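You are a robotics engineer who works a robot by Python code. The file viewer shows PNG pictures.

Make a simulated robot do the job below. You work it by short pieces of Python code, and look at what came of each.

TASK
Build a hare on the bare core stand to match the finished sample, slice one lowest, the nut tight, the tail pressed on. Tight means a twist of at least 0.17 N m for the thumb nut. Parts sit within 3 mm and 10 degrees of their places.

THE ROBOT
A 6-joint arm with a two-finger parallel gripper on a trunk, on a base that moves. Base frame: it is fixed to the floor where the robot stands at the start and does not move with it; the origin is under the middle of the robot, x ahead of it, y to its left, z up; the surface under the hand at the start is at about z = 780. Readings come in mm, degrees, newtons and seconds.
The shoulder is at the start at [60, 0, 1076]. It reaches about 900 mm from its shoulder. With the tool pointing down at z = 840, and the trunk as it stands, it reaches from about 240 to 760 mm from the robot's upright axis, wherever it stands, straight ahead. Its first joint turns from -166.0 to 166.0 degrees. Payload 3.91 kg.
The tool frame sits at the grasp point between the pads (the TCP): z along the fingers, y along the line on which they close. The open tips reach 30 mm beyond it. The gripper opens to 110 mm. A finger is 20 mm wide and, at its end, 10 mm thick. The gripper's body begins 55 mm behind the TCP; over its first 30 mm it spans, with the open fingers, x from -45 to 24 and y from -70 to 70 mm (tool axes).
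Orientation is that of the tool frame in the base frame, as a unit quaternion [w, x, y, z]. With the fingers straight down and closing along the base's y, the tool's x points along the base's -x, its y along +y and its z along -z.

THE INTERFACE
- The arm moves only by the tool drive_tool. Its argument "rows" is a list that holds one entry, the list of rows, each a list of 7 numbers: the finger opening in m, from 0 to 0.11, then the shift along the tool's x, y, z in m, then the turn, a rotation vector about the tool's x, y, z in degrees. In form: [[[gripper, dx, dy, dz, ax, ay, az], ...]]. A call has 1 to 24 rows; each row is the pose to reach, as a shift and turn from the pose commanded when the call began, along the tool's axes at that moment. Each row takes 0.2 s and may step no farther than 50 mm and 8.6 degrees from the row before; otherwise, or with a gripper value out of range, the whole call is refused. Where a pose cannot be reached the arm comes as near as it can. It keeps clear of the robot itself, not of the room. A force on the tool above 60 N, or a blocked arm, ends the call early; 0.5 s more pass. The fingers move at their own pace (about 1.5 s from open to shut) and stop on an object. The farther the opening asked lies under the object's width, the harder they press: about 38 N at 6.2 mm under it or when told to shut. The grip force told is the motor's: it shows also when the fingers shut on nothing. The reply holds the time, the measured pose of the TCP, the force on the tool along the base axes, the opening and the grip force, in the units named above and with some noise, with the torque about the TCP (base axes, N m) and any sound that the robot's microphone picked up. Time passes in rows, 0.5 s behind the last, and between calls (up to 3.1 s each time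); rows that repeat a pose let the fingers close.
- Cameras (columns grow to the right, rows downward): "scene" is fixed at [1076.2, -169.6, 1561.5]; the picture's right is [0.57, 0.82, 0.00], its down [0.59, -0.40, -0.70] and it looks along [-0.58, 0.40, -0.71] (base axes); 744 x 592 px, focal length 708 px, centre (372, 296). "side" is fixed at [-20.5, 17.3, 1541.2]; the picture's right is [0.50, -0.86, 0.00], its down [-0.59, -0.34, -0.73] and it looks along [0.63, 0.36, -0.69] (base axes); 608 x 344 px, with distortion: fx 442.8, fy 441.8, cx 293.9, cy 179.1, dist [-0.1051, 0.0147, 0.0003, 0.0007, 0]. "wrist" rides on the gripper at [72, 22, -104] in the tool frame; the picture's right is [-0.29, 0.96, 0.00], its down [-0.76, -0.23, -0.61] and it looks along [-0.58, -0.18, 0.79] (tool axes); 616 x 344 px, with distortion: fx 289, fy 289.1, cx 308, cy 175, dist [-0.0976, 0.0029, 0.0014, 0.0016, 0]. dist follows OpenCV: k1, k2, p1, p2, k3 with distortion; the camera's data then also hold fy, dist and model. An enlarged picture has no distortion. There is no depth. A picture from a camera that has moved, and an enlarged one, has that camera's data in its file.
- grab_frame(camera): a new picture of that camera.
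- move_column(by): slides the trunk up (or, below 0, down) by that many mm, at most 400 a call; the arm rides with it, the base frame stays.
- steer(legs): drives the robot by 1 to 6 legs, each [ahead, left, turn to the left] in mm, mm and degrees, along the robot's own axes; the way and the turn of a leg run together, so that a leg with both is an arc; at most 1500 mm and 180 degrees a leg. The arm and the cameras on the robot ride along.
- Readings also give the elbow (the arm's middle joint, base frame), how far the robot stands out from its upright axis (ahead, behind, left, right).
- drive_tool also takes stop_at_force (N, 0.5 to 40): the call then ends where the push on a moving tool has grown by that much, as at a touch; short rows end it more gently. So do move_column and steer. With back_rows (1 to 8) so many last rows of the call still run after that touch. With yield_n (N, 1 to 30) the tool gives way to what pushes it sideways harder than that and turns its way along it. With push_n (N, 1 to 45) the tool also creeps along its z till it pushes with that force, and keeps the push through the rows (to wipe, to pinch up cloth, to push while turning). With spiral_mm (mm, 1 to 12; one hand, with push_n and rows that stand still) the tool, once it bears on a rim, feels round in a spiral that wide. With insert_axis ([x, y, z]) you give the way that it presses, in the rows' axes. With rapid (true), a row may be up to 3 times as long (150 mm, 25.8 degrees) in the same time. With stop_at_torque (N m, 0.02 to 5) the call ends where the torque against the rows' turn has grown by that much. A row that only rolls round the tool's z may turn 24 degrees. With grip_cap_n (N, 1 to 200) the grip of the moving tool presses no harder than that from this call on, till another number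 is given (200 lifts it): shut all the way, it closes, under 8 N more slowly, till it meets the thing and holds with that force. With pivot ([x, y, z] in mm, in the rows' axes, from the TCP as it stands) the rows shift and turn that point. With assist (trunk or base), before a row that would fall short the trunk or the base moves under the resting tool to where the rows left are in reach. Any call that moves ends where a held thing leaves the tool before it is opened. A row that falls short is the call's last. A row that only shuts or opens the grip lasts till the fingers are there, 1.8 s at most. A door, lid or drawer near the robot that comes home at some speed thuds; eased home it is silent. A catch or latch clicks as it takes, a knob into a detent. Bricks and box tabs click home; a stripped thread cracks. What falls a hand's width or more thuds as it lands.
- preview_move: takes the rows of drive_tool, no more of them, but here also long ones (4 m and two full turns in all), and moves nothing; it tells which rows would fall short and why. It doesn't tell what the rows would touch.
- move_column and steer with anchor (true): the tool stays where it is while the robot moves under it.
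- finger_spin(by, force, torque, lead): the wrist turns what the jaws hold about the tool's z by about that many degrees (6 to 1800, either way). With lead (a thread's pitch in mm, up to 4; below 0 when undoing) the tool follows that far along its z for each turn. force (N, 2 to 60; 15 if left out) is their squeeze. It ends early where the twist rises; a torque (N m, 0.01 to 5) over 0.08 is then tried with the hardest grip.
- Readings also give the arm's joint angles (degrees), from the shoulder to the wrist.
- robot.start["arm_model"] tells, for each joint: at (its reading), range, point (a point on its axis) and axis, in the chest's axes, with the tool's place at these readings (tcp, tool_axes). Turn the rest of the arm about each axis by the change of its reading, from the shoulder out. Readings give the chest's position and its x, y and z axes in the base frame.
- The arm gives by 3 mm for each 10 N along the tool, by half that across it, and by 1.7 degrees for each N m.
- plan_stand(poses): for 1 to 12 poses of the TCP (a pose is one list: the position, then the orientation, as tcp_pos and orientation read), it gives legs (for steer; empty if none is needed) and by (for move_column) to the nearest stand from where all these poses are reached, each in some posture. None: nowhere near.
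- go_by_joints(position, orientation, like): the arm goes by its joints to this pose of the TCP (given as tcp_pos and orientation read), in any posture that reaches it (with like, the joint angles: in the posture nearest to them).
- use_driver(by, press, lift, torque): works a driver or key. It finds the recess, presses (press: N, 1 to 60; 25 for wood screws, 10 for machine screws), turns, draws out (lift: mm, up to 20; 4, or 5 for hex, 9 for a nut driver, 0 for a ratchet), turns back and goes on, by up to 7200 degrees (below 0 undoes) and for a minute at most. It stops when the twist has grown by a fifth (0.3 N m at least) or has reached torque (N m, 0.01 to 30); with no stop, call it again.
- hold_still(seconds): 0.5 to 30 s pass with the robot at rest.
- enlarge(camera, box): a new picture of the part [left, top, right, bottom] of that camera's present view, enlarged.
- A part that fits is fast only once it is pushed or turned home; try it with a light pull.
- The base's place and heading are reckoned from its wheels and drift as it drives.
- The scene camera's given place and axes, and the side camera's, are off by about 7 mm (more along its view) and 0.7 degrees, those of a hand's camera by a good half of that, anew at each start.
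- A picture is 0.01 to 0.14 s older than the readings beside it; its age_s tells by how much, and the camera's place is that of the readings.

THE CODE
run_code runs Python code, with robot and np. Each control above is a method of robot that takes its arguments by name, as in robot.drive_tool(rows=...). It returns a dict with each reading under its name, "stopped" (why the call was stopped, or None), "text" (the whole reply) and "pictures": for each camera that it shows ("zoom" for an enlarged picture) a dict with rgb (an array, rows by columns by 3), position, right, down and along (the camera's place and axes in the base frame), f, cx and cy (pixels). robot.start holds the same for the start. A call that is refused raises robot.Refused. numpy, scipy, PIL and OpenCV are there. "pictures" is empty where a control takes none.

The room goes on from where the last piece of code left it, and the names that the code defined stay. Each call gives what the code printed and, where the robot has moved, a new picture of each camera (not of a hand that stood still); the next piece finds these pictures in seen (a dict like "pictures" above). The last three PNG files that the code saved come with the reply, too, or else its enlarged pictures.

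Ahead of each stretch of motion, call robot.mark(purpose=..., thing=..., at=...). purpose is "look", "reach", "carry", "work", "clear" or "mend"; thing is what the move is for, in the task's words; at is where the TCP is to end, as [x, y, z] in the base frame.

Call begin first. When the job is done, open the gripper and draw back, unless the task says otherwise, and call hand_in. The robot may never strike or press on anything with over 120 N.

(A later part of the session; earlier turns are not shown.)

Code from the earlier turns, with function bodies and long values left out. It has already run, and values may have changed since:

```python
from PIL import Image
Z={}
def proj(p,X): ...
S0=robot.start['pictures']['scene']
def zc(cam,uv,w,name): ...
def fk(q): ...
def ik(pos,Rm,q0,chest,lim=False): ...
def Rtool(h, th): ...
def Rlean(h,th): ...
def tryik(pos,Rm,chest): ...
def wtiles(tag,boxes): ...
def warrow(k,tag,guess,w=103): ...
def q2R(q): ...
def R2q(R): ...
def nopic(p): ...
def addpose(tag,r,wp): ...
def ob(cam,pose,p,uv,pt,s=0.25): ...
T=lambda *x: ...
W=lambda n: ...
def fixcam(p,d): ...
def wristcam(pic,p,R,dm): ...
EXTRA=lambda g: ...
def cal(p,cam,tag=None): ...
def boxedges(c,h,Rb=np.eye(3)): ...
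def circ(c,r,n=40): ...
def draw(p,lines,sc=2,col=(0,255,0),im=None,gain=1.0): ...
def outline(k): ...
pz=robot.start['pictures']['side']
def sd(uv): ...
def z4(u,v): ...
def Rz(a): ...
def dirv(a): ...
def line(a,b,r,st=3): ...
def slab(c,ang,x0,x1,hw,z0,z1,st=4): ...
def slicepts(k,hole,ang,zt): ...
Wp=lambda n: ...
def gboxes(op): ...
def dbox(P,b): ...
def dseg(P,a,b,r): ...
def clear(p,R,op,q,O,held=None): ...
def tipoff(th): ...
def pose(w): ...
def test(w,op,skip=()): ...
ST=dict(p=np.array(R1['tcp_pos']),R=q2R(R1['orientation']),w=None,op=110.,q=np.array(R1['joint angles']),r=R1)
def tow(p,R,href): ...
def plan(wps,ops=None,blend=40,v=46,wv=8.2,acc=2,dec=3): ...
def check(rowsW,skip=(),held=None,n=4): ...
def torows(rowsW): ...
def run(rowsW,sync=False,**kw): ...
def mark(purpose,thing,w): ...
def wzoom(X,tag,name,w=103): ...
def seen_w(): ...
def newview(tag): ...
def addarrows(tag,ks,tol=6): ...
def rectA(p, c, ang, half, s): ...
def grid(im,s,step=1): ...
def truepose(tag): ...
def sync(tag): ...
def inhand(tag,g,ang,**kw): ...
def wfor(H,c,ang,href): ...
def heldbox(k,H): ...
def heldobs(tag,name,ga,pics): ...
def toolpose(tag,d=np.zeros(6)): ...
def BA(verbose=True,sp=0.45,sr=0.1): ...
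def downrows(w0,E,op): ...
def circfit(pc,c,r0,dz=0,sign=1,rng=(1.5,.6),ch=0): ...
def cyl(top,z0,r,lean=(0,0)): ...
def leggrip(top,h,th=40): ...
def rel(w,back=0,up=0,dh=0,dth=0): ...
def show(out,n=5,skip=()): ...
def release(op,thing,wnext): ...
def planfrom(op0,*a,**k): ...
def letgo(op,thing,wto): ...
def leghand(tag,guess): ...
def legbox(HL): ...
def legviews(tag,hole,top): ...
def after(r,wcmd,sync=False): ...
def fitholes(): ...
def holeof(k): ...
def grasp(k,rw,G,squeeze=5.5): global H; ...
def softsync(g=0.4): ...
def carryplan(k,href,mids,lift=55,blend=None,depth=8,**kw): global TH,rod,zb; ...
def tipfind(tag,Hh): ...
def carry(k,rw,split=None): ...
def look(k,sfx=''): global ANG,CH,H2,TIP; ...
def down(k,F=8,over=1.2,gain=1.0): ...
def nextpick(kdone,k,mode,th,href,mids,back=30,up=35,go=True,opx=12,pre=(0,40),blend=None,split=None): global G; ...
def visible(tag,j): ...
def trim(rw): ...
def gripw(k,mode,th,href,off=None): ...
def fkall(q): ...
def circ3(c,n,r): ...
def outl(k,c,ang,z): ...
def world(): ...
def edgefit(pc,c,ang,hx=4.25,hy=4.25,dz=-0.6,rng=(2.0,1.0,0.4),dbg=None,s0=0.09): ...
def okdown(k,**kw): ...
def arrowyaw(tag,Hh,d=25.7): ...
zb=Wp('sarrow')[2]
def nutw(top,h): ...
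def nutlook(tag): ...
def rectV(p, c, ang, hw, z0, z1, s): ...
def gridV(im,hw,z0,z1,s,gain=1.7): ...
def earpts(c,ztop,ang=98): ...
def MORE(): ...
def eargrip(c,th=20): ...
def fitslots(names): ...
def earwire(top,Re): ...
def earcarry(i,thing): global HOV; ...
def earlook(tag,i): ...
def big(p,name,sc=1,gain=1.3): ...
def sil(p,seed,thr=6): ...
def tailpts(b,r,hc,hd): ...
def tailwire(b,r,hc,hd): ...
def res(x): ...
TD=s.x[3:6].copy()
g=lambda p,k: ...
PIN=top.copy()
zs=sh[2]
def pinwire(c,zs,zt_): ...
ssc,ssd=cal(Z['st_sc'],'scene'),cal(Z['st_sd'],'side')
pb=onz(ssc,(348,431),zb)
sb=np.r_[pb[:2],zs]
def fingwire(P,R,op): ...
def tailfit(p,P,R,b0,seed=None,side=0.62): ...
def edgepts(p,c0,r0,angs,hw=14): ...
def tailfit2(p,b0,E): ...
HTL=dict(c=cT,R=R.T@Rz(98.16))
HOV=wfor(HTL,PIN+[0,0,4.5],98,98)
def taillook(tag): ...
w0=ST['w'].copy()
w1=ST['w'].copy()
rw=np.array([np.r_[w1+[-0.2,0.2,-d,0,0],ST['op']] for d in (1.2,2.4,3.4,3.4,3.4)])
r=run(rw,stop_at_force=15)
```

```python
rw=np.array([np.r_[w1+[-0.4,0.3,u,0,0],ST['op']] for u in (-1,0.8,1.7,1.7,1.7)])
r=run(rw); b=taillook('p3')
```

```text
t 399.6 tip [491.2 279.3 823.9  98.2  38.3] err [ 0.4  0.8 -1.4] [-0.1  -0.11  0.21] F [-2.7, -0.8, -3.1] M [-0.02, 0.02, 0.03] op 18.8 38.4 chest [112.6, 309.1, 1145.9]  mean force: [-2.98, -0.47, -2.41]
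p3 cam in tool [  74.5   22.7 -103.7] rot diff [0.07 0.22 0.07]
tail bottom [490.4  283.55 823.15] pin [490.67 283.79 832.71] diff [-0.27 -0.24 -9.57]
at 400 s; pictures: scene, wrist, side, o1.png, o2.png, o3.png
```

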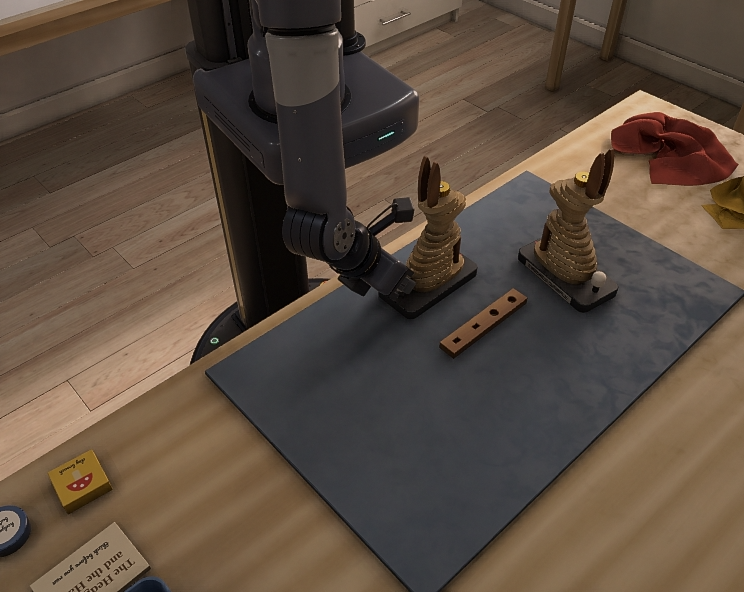

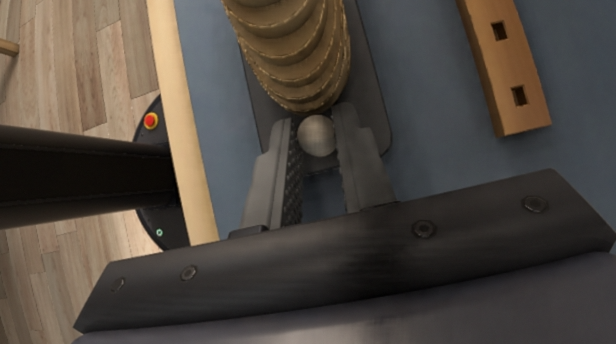

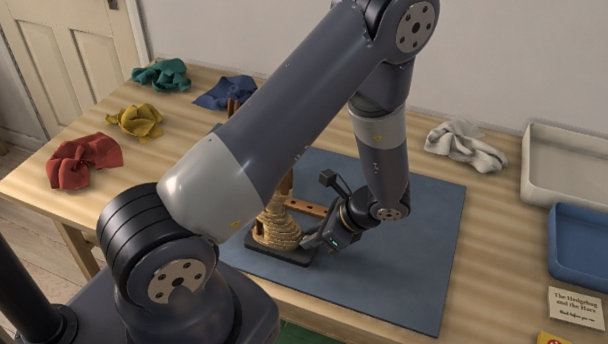

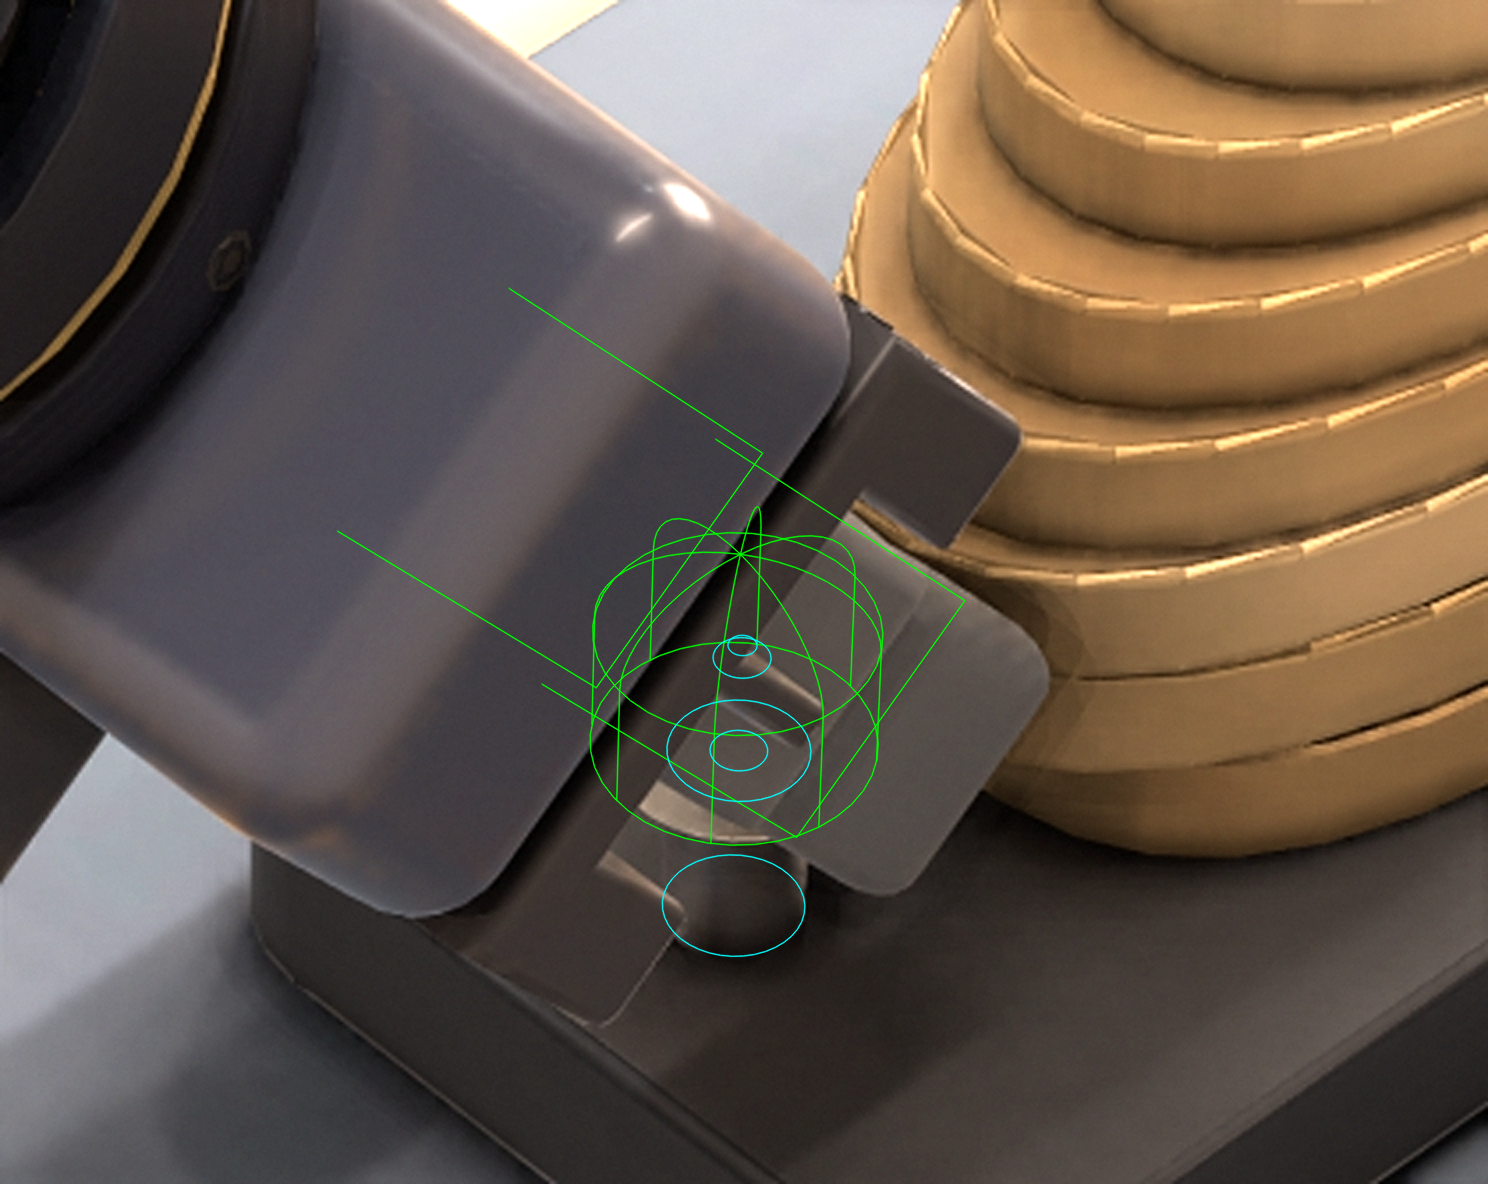

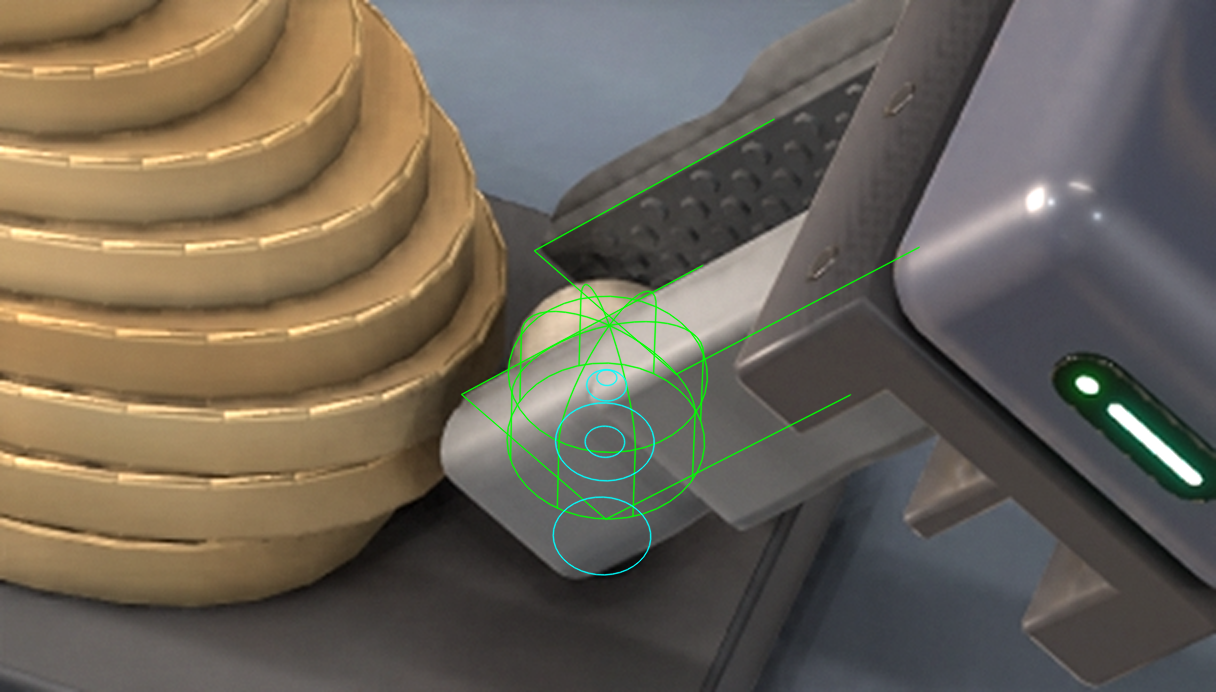

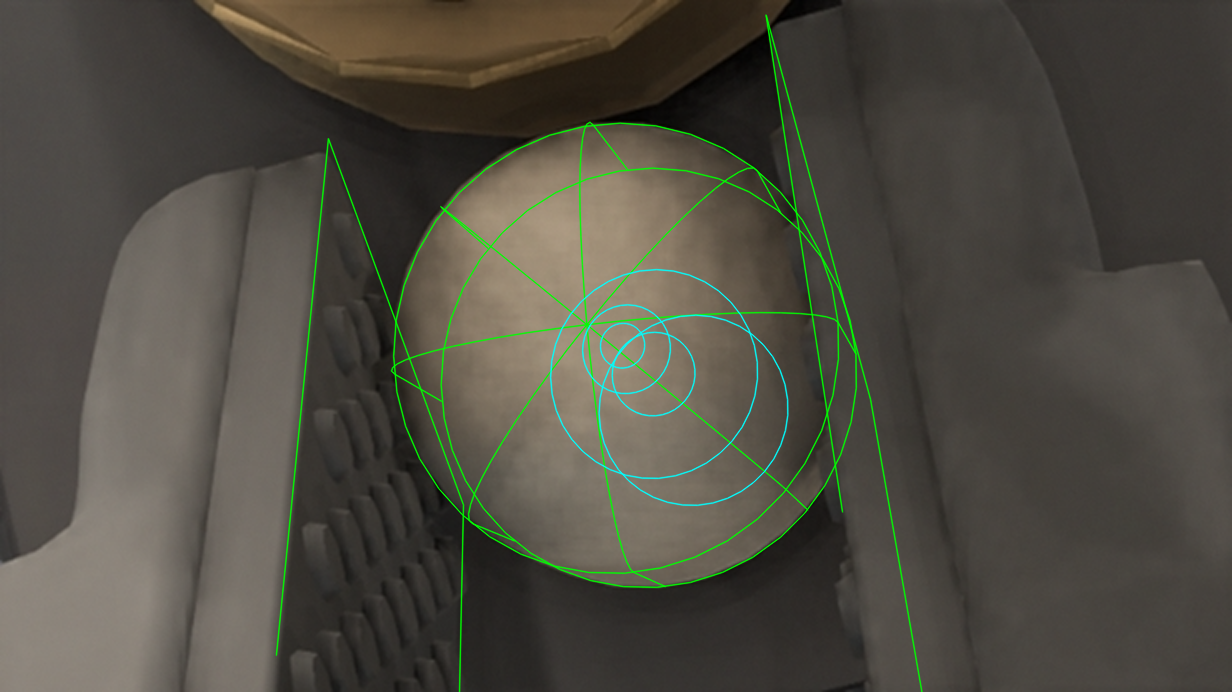

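```python
w0=ST['w'].copy(); wto=rel(w0,120,120)
rw=planfrom(32,[rel(w0,30,30),wto],[32,60],acc=2,dec=2); rw=np.r_[[np.r_[w0,32]],rw]
o=ST['op']; ST['op']=20; check(rw,n=6); ST['op']=o
mark('clear','tail',wto); r=run(rw); newview('fin')
rod=Wp('rod')
a=zc('scene',proj(cal(S0,'scene'),np.r_[rod[:2],905]),230,'fin_a'); s_=zc('scene',proj(cal(S0,'scene'),np.array([590,528.7,905])),230,'fin_s')
t_=zc('scene',proj(cal(S0,'scene'),PIN),60,'fin_t')
Image.fromarray(np.hstack([g(a,1.5)[:,130:620],g(s_,1.5)[:,130:620]])).resize((1960,1184),Image.BICUBIC).save('o1.png')
Image.fromarray(np.hstack([draw(cal(t_,'scene'),tailwire(np.r_[PIN[:2],zs],*TD)+[circ(np.r_[PIN[:2],zb],5)],sc=1,gain=1.6),draw(ssc,tailwire(sb,*TD)+[circ(pb,5)],sc=1,gain=1.6)])).save('o2.png')
```

```text
7 rows; q end [39. 49.  0. 89. 26. 73. 28.] max dq/row 6.0 min|J6| 50.0 s3/f1:5.1 pin/f1:7.4 s4/f1:9.9 s2/f1:12.2 stand/f1:18.2 s5/f1:19.6
t 401.7 tip [506.8 160.8 945.7  98.   38.5] err [-0.6  1.   0.3] [0.14 0.06 0.01] F [-0.4, -0.1, -0.1] M [-0.01, -0.02, 0.0] op 59.7 0.0 chest [112.6, 308.9, 1145.9] 
fin cam in tool [  74.2   22.3 -104.1] rot diff [-0.03  0.01 -0.  ]
at 402 s; pictures: scene, wrist, side, o1.png, o2.png
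```

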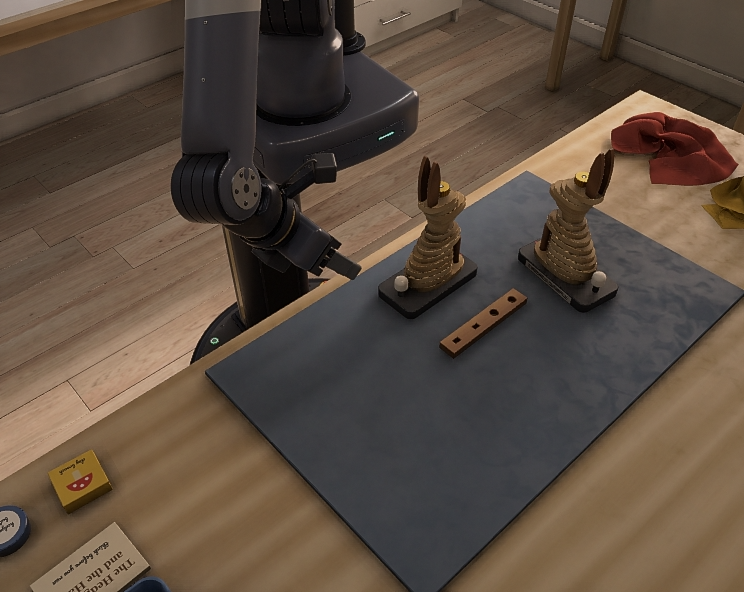

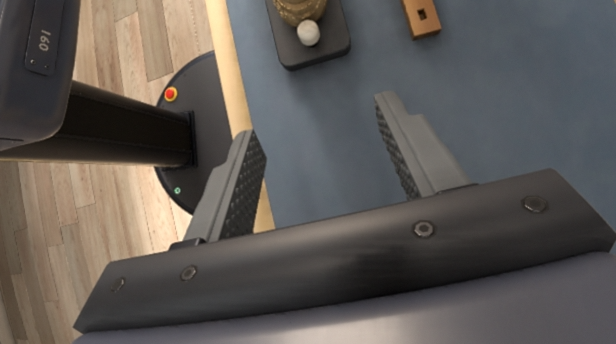

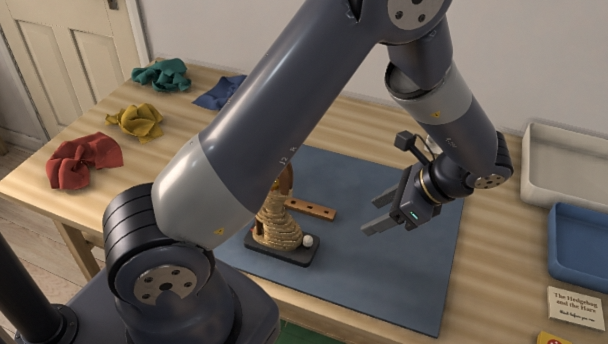

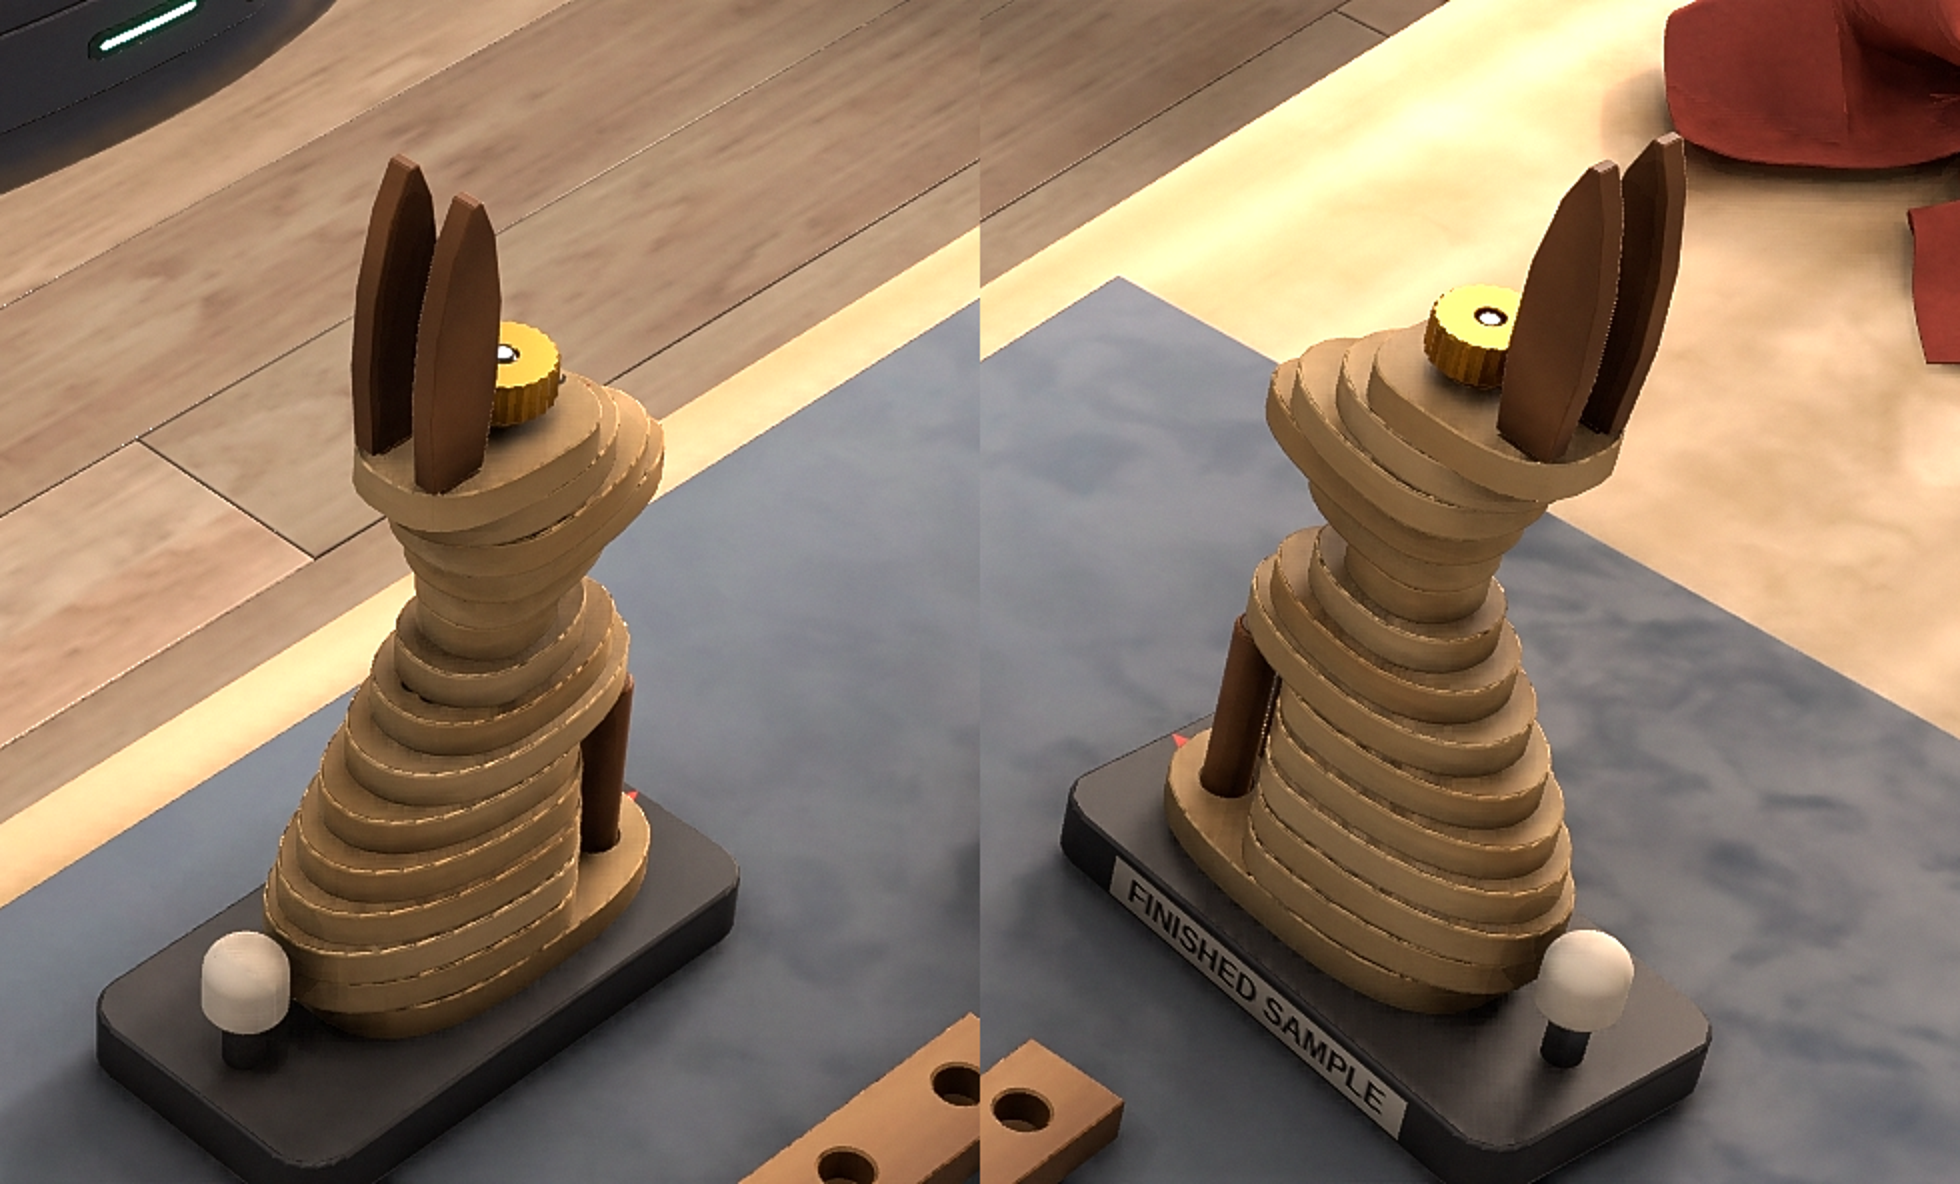

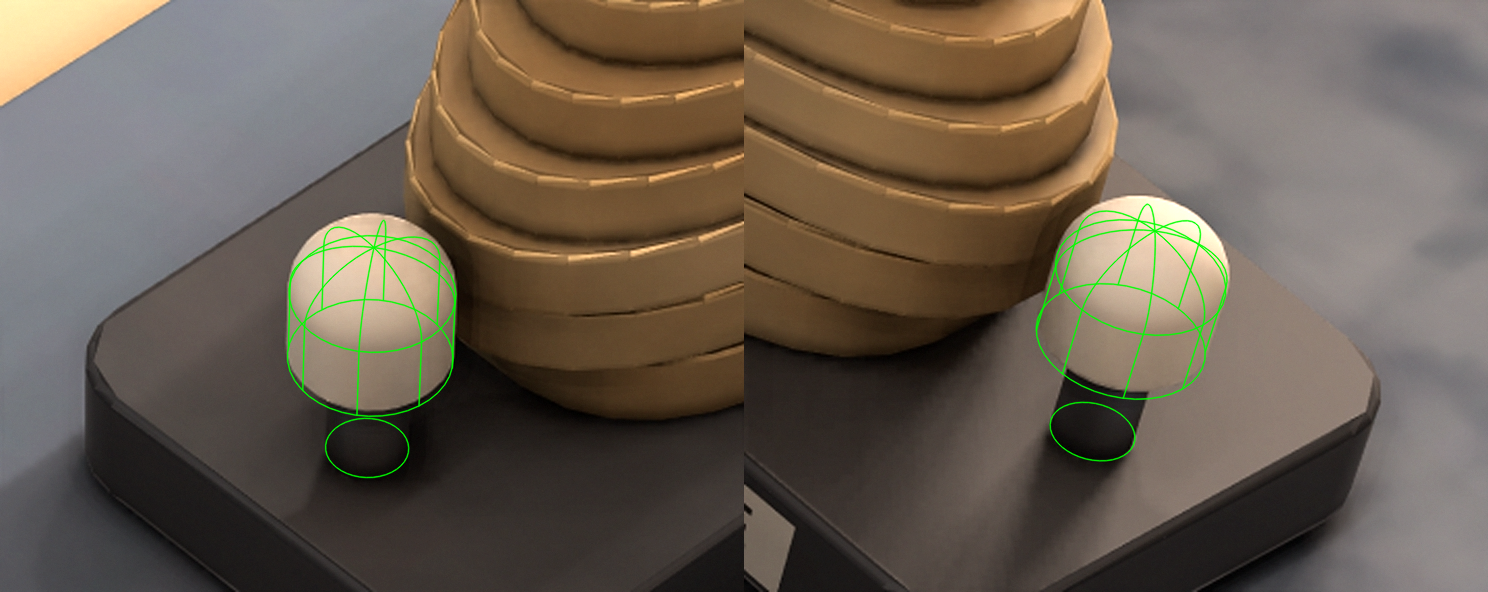

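```python
now=robot.grab_frame(camera='scene')['pictures']['scene']['rgb']; st=robot.start['pictures']['scene']['rgb']
Image.fromarray(np.hstack([st,now])).save('o1.png')
nows=robot.grab_frame(camera='side')['pictures']['side']['rgb']; sts=robot.start['pictures']['side']['rgb']
Image.fromarray(np.hstack([sts,nows])).save('o2.png')
b_=zc('side',proj(cal(pz,'side'),np.r_[rod[:2],850]),130,'fin_sd'); big(b_,'o3.png',sc=2,gain=1.2)
```

```text
(692, 1216, 3)
at 402 s; pictures: o1.png, o2.png, o3.png
```

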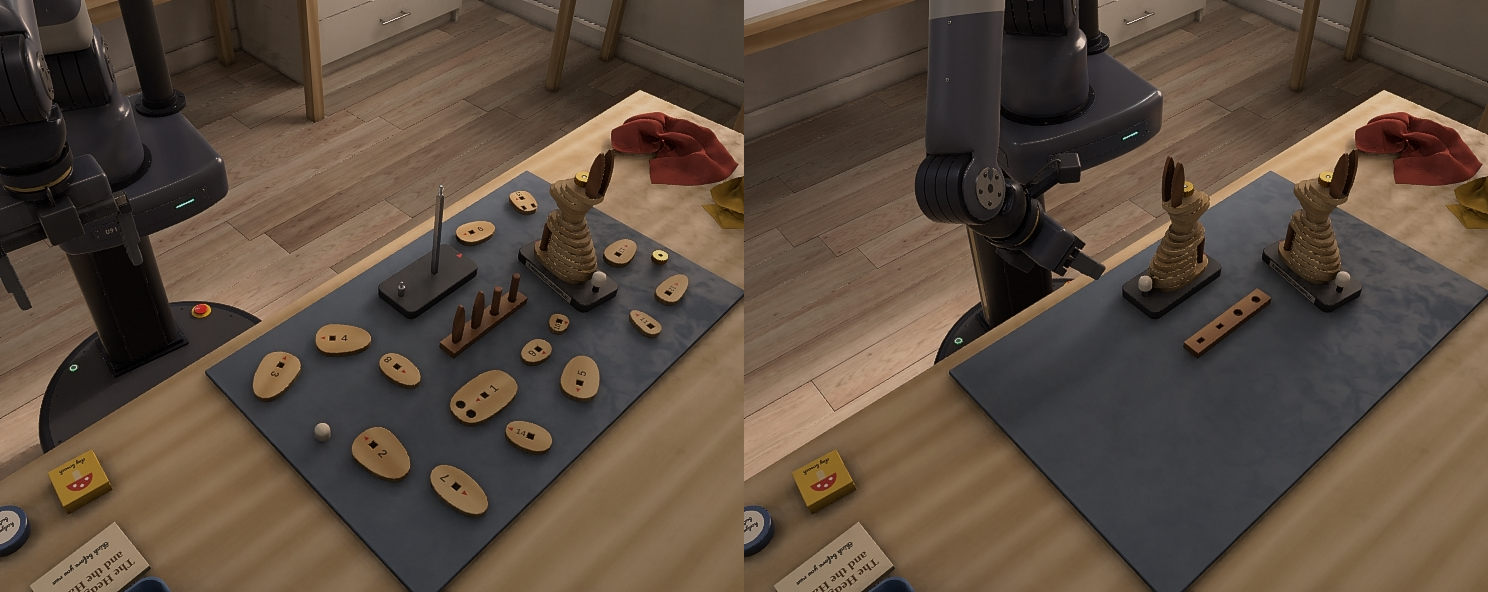

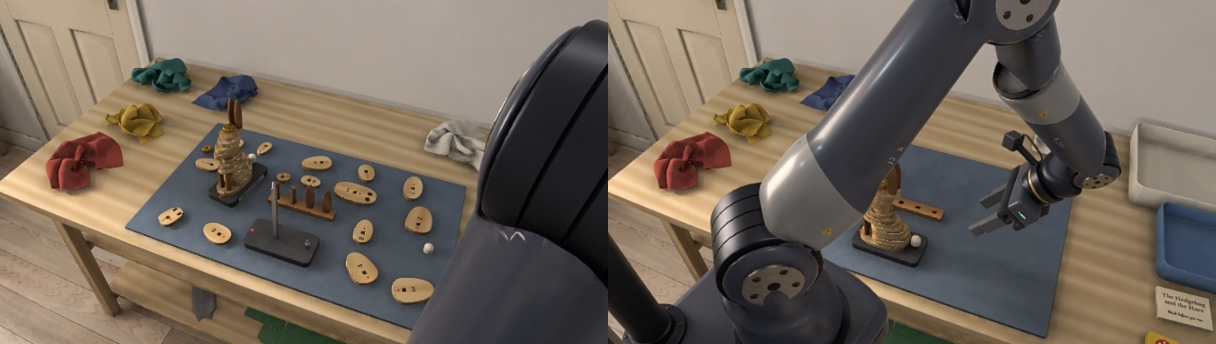

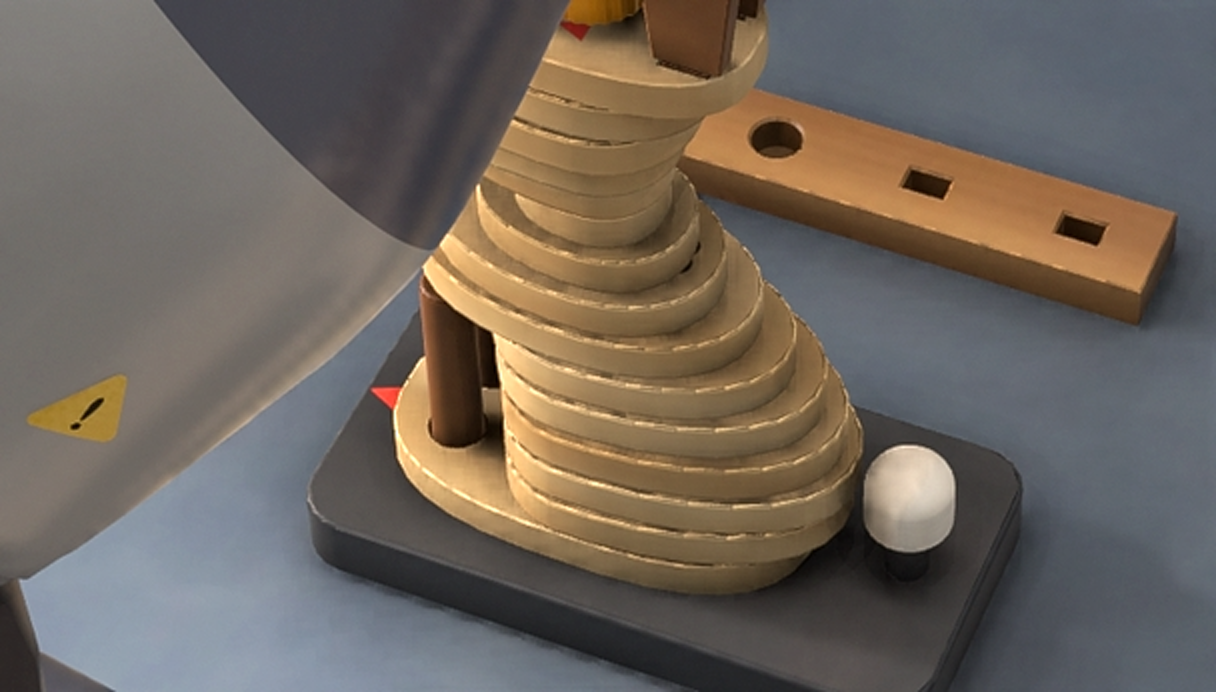

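Request:
hand_in()

```text
Handed in.
```

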